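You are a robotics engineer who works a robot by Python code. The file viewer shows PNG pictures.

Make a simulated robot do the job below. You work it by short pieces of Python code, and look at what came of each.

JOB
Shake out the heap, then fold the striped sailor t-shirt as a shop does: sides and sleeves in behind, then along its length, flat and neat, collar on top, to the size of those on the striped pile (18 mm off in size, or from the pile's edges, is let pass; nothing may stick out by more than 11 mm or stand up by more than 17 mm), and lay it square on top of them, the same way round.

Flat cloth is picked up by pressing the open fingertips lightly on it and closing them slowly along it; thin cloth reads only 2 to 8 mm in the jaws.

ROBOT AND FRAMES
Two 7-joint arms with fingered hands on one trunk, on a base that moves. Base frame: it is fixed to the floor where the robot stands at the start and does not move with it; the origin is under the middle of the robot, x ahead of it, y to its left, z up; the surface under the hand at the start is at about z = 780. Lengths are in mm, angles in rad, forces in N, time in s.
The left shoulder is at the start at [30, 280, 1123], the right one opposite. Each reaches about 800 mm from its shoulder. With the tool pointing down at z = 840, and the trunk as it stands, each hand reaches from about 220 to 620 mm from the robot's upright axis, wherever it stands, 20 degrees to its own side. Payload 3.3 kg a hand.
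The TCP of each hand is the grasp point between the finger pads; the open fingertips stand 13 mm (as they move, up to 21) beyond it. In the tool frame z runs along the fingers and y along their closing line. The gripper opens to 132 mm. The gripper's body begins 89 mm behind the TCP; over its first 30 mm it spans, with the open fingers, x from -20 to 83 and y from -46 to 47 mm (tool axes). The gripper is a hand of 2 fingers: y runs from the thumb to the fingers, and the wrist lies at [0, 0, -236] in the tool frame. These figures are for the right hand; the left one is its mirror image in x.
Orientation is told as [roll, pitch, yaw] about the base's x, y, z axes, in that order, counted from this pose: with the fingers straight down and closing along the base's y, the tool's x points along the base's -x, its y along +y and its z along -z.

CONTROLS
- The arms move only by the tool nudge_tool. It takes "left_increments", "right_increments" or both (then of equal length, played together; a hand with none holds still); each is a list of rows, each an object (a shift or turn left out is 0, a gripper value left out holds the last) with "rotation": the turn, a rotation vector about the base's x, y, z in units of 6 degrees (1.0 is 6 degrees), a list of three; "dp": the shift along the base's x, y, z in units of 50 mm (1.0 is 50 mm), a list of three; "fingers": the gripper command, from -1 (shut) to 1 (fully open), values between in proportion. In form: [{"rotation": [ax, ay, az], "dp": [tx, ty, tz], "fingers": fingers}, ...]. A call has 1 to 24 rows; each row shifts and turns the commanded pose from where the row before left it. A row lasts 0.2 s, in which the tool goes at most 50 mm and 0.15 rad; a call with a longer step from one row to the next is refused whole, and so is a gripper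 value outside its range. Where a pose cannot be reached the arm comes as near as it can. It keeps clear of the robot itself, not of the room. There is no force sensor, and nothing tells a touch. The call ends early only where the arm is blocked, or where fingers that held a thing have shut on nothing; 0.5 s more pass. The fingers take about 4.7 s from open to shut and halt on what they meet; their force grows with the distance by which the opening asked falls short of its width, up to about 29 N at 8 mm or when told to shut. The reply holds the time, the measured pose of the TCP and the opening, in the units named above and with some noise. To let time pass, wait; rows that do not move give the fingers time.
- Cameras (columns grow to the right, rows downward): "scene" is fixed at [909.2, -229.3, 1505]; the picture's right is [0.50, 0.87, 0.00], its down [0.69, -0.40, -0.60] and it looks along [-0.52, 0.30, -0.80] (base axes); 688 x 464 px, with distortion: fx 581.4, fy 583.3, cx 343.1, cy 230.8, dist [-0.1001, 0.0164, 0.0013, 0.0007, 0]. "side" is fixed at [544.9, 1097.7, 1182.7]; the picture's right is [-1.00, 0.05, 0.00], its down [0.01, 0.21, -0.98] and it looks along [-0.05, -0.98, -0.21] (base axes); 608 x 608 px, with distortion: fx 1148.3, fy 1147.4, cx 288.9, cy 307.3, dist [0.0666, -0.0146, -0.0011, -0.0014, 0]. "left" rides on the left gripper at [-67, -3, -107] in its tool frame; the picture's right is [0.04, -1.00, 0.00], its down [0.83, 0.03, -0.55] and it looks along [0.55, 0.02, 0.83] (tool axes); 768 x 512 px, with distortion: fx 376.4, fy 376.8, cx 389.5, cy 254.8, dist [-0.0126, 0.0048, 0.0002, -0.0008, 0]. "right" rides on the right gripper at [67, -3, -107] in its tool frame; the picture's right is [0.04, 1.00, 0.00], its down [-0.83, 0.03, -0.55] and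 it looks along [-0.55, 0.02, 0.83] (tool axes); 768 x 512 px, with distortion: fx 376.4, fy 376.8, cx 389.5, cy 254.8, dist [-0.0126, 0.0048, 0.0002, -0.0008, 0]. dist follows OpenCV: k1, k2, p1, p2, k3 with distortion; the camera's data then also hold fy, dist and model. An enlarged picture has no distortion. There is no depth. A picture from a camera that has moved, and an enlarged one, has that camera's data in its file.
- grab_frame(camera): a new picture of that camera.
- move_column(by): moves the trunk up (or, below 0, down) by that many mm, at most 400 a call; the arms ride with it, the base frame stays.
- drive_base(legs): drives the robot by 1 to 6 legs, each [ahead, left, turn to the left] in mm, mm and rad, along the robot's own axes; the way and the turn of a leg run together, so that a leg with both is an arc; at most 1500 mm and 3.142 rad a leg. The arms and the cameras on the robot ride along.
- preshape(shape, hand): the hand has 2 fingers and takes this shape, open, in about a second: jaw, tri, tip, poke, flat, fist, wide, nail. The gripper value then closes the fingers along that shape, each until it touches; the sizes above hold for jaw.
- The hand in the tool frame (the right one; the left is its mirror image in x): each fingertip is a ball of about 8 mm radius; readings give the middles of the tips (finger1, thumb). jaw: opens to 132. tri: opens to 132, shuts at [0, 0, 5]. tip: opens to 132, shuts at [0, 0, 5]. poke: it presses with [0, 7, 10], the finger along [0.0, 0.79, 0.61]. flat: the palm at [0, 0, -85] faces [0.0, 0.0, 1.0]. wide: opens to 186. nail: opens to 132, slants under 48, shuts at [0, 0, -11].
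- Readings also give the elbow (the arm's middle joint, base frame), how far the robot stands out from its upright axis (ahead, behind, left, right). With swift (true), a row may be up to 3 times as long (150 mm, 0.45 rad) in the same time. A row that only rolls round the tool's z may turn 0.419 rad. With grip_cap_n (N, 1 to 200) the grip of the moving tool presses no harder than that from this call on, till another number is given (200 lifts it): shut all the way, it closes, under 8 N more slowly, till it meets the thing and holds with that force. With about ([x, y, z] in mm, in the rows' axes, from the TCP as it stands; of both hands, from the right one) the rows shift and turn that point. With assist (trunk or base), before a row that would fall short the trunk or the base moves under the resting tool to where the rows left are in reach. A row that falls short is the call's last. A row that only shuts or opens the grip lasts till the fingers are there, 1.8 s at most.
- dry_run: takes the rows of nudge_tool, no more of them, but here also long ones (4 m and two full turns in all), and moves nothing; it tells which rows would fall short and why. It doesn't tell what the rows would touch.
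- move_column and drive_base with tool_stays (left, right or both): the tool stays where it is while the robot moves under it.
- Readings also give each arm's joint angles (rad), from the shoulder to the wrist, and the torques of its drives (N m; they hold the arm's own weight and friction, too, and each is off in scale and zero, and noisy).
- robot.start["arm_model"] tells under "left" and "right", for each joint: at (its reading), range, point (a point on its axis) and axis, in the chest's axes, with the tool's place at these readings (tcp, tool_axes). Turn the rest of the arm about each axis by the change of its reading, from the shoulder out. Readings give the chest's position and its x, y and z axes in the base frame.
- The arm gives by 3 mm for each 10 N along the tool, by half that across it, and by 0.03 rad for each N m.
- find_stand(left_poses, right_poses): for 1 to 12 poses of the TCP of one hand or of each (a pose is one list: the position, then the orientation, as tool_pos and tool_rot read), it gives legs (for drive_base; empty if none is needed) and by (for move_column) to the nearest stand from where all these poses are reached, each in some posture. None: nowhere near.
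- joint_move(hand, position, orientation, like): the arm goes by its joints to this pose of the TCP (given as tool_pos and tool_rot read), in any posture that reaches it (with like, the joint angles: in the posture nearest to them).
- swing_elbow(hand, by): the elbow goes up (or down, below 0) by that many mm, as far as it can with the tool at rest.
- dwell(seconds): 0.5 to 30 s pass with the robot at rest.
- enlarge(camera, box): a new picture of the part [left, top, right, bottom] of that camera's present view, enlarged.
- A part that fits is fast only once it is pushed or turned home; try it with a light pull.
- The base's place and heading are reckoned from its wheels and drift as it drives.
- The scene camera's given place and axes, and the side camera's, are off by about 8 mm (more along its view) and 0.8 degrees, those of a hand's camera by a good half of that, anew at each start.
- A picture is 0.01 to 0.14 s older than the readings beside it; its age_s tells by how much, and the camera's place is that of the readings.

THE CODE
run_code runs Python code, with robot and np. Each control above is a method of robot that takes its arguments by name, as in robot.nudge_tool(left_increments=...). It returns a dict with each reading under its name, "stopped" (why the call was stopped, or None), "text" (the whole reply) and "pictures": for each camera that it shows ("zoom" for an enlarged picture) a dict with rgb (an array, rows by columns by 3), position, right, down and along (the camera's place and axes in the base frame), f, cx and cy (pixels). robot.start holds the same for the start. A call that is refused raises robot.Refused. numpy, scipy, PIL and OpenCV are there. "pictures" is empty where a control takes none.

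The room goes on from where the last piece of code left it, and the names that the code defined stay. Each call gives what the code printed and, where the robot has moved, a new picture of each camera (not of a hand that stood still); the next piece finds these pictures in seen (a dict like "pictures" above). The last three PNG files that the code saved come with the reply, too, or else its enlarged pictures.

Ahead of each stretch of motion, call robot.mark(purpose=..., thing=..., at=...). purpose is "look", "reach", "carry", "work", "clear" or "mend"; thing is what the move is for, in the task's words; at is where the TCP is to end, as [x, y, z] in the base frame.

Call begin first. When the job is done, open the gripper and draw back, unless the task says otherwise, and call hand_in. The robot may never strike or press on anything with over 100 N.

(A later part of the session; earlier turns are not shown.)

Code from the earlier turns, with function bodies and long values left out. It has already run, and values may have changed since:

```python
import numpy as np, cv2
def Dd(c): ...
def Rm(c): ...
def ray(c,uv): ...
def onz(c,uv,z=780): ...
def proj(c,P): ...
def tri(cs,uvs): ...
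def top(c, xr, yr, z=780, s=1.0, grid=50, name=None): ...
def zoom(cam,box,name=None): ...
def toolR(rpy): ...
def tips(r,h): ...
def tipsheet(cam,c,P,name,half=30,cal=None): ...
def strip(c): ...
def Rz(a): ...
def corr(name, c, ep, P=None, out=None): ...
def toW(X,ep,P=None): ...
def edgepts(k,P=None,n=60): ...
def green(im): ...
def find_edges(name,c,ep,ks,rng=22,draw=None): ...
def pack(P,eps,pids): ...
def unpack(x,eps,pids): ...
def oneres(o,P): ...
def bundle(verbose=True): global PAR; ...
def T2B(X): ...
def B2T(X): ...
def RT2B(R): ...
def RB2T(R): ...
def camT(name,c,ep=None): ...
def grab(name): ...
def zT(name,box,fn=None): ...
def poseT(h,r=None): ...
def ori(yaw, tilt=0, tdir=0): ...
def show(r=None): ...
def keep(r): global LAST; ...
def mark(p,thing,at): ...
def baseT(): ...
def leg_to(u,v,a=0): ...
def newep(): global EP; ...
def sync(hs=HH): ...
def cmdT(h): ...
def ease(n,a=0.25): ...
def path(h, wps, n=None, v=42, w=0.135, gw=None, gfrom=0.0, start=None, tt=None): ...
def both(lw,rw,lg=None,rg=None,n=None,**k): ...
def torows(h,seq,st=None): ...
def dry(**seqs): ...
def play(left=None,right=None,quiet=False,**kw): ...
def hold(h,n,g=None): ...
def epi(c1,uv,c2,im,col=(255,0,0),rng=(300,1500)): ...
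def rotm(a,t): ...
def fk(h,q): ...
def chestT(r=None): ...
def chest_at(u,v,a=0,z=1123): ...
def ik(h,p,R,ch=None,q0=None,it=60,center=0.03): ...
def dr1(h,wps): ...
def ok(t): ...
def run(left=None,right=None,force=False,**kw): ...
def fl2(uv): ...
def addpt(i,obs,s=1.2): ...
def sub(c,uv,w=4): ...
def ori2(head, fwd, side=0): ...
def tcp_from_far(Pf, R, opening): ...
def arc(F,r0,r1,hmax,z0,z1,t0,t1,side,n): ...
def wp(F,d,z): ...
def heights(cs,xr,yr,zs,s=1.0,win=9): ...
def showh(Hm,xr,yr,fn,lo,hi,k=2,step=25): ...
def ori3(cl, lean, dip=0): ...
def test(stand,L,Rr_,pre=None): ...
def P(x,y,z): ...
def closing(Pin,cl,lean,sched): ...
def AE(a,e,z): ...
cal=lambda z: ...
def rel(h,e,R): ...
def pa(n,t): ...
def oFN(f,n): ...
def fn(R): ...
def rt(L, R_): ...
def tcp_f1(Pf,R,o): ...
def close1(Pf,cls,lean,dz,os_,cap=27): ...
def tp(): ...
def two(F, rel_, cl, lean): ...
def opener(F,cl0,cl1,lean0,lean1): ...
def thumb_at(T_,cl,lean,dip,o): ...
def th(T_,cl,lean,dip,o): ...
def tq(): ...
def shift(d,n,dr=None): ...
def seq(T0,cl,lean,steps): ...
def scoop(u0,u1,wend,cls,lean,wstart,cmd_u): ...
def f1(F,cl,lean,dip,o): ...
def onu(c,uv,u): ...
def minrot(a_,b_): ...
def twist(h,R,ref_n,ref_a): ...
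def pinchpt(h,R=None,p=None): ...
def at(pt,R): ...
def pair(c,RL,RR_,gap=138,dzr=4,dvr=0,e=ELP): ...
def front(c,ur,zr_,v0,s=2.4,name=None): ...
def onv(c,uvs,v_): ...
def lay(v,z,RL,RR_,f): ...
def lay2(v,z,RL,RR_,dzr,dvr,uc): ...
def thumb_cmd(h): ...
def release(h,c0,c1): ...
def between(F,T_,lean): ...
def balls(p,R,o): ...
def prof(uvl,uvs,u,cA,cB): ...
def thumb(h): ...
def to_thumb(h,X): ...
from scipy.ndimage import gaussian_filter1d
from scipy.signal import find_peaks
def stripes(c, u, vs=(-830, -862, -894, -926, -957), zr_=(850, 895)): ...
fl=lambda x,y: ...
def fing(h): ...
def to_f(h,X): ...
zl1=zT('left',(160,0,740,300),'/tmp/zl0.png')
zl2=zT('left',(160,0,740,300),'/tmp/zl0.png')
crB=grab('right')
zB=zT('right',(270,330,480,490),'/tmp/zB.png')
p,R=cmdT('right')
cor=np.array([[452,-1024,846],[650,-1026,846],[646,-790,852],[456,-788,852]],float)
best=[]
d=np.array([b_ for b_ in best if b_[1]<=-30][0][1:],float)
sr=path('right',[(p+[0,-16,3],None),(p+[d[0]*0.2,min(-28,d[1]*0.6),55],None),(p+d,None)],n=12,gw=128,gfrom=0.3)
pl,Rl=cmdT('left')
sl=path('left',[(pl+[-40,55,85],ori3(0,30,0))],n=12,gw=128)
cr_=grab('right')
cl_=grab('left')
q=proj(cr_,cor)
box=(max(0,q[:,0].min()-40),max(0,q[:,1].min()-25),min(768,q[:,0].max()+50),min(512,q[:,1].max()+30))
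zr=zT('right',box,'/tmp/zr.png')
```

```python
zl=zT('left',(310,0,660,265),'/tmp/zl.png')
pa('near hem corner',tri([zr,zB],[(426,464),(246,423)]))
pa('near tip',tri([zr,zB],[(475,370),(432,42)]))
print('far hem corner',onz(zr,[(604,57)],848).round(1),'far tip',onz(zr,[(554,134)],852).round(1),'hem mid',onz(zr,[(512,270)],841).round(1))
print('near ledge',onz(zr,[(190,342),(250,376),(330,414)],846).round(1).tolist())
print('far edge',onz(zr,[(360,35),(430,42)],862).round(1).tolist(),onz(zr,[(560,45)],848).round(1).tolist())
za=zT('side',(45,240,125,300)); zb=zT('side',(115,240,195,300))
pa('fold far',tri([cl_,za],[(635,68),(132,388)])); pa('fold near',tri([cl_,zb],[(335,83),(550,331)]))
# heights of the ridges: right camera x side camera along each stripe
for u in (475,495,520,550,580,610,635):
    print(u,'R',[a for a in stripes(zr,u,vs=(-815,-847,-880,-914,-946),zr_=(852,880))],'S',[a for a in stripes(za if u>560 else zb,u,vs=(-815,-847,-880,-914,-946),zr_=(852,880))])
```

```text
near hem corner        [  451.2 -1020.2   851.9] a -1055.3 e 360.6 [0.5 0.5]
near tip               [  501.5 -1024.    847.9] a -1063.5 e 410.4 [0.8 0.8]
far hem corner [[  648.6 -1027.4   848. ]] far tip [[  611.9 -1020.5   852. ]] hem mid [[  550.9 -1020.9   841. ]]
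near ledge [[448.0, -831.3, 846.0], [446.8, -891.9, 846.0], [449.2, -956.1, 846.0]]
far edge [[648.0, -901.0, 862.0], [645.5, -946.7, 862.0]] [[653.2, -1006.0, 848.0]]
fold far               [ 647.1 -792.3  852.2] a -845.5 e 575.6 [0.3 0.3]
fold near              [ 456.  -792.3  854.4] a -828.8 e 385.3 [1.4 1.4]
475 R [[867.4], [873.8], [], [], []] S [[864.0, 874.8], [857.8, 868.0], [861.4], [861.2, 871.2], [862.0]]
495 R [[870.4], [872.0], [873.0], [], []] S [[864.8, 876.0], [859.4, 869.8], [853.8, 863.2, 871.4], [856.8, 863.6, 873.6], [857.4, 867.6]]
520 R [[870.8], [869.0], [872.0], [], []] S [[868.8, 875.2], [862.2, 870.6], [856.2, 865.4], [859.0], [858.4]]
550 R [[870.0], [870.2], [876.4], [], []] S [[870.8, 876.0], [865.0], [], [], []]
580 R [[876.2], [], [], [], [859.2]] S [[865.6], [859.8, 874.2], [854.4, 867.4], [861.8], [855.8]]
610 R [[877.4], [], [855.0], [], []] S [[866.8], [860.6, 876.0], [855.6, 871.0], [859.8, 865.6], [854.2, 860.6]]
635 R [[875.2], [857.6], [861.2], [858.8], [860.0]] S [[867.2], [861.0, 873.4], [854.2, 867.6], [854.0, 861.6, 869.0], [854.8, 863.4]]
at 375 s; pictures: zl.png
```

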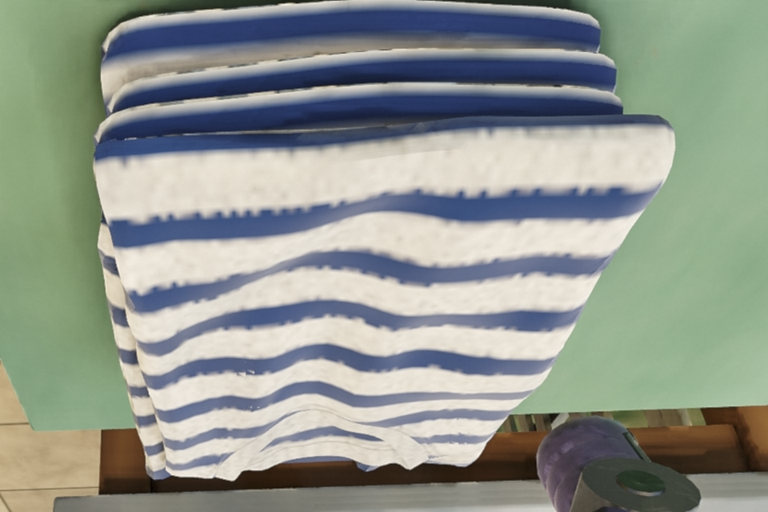

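```python
def rays(c,u,z=862):
    rgb=c['rgb'].astype(np.float32); bl=(rgb[...,2]-rgb[...,0])/(rgb.sum(2)+30)
    v=np.arange(-790,-965,-0.25); X=np.c_[np.full_like(v,u),v,np.full_like(v,z)]
    uv=proj(c,X).astype(np.float32); s=cv2.remap(bl,uv[:,:1].copy(),uv[:,1:].copy(),cv2.INTER_LINEAR)[:,0]
    s=gaussian_filter1d(s,10); pk,_=find_peaks(s,prominence=0.03,distance=60); return v[pk]
allz=[]
for u in (468,480,495,510,525,540,555,570,585,600,615,630,640):
    a=rays(zr,u); b_=rays(zl,u); out=[]
    for va in a:
        j=np.argmin(abs(b_-va)); 
        if abs(b_[j]-va)<19:
            P1=np.array(zr['position'])[1:];P2=np.array(zl['position'])[1:]
            d1=np.array([va,862])-P1;d2=np.array([b_[j],862])-P2
            t=np.linalg.solve(np.c_[d1,-d2],P2-P1); X=P1+t[0]*d1; out.append((int(X[0]),round(float(X[1]),1))); allz.append(X[1])
    print(u,out)
print(np.median(allz),np.max(allz))
```

```text
468 [(-812, 866.4), (-823, 855.2), (-858, 856.2), (-900, 867.0), (-930, 867.1), (-951, 853.7)]
480 [(-811, 865.4), (-841, 868.5), (-871, 864.8), (-900, 861.8), (-929, 864.5)]
495 [(-810, 866.8), (-840, 867.1), (-868, 860.5), (-898, 860.6), (-928, 861.5), (-958, 861.4)]
510 [(-809, 867.4), (-839, 862.9), (-867, 859.9), (-896, 863.1), (-925, 864.5), (-955, 863.7)]
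525 [(-808, 866.6), (-837, 859.1), (-866, 858.7), (-896, 861.3), (-925, 860.8), (-951, 859.5)]
540 [(-807, 864.3), (-836, 858.8), (-865, 857.6), (-894, 857.7), (-923, 857.7)]
555 [(-806, 863.0), (-835, 862.7), (-864, 861.6), (-893, 862.9), (-922, 863.4)]
570 [(-805, 865.9), (-834, 868.4), (-864, 867.5), (-893, 867.6), (-922, 867.7), (-941, 855.7)]
585 [(-805, 869.0), (-817, 856.2), (-864, 867.1), (-893, 865.7), (-922, 866.9), (-951, 863.0)]
600 [(-817, 855.8), (-849, 856.1), (-892, 868.0), (-921, 867.1), (-949, 861.7)]
615 [(-818, 854.9), (-848, 856.0), (-878, 857.2), (-912, 856.6), (-949, 860.4)]
630 [(-817, 855.6), (-846, 857.4), (-877, 858.8), (-911, 858.7), (-947, 862.3)]
640 [(-817, 855.6), (-847, 858.1), (-877, 859.5), (-911, 859.3), (-947, 863.4)]
861.6779317881324 869.0399906298383
at 375 s; pictures: none, as the robot has not moved
```

Request:
hand_in()

```text
Handed in.
```

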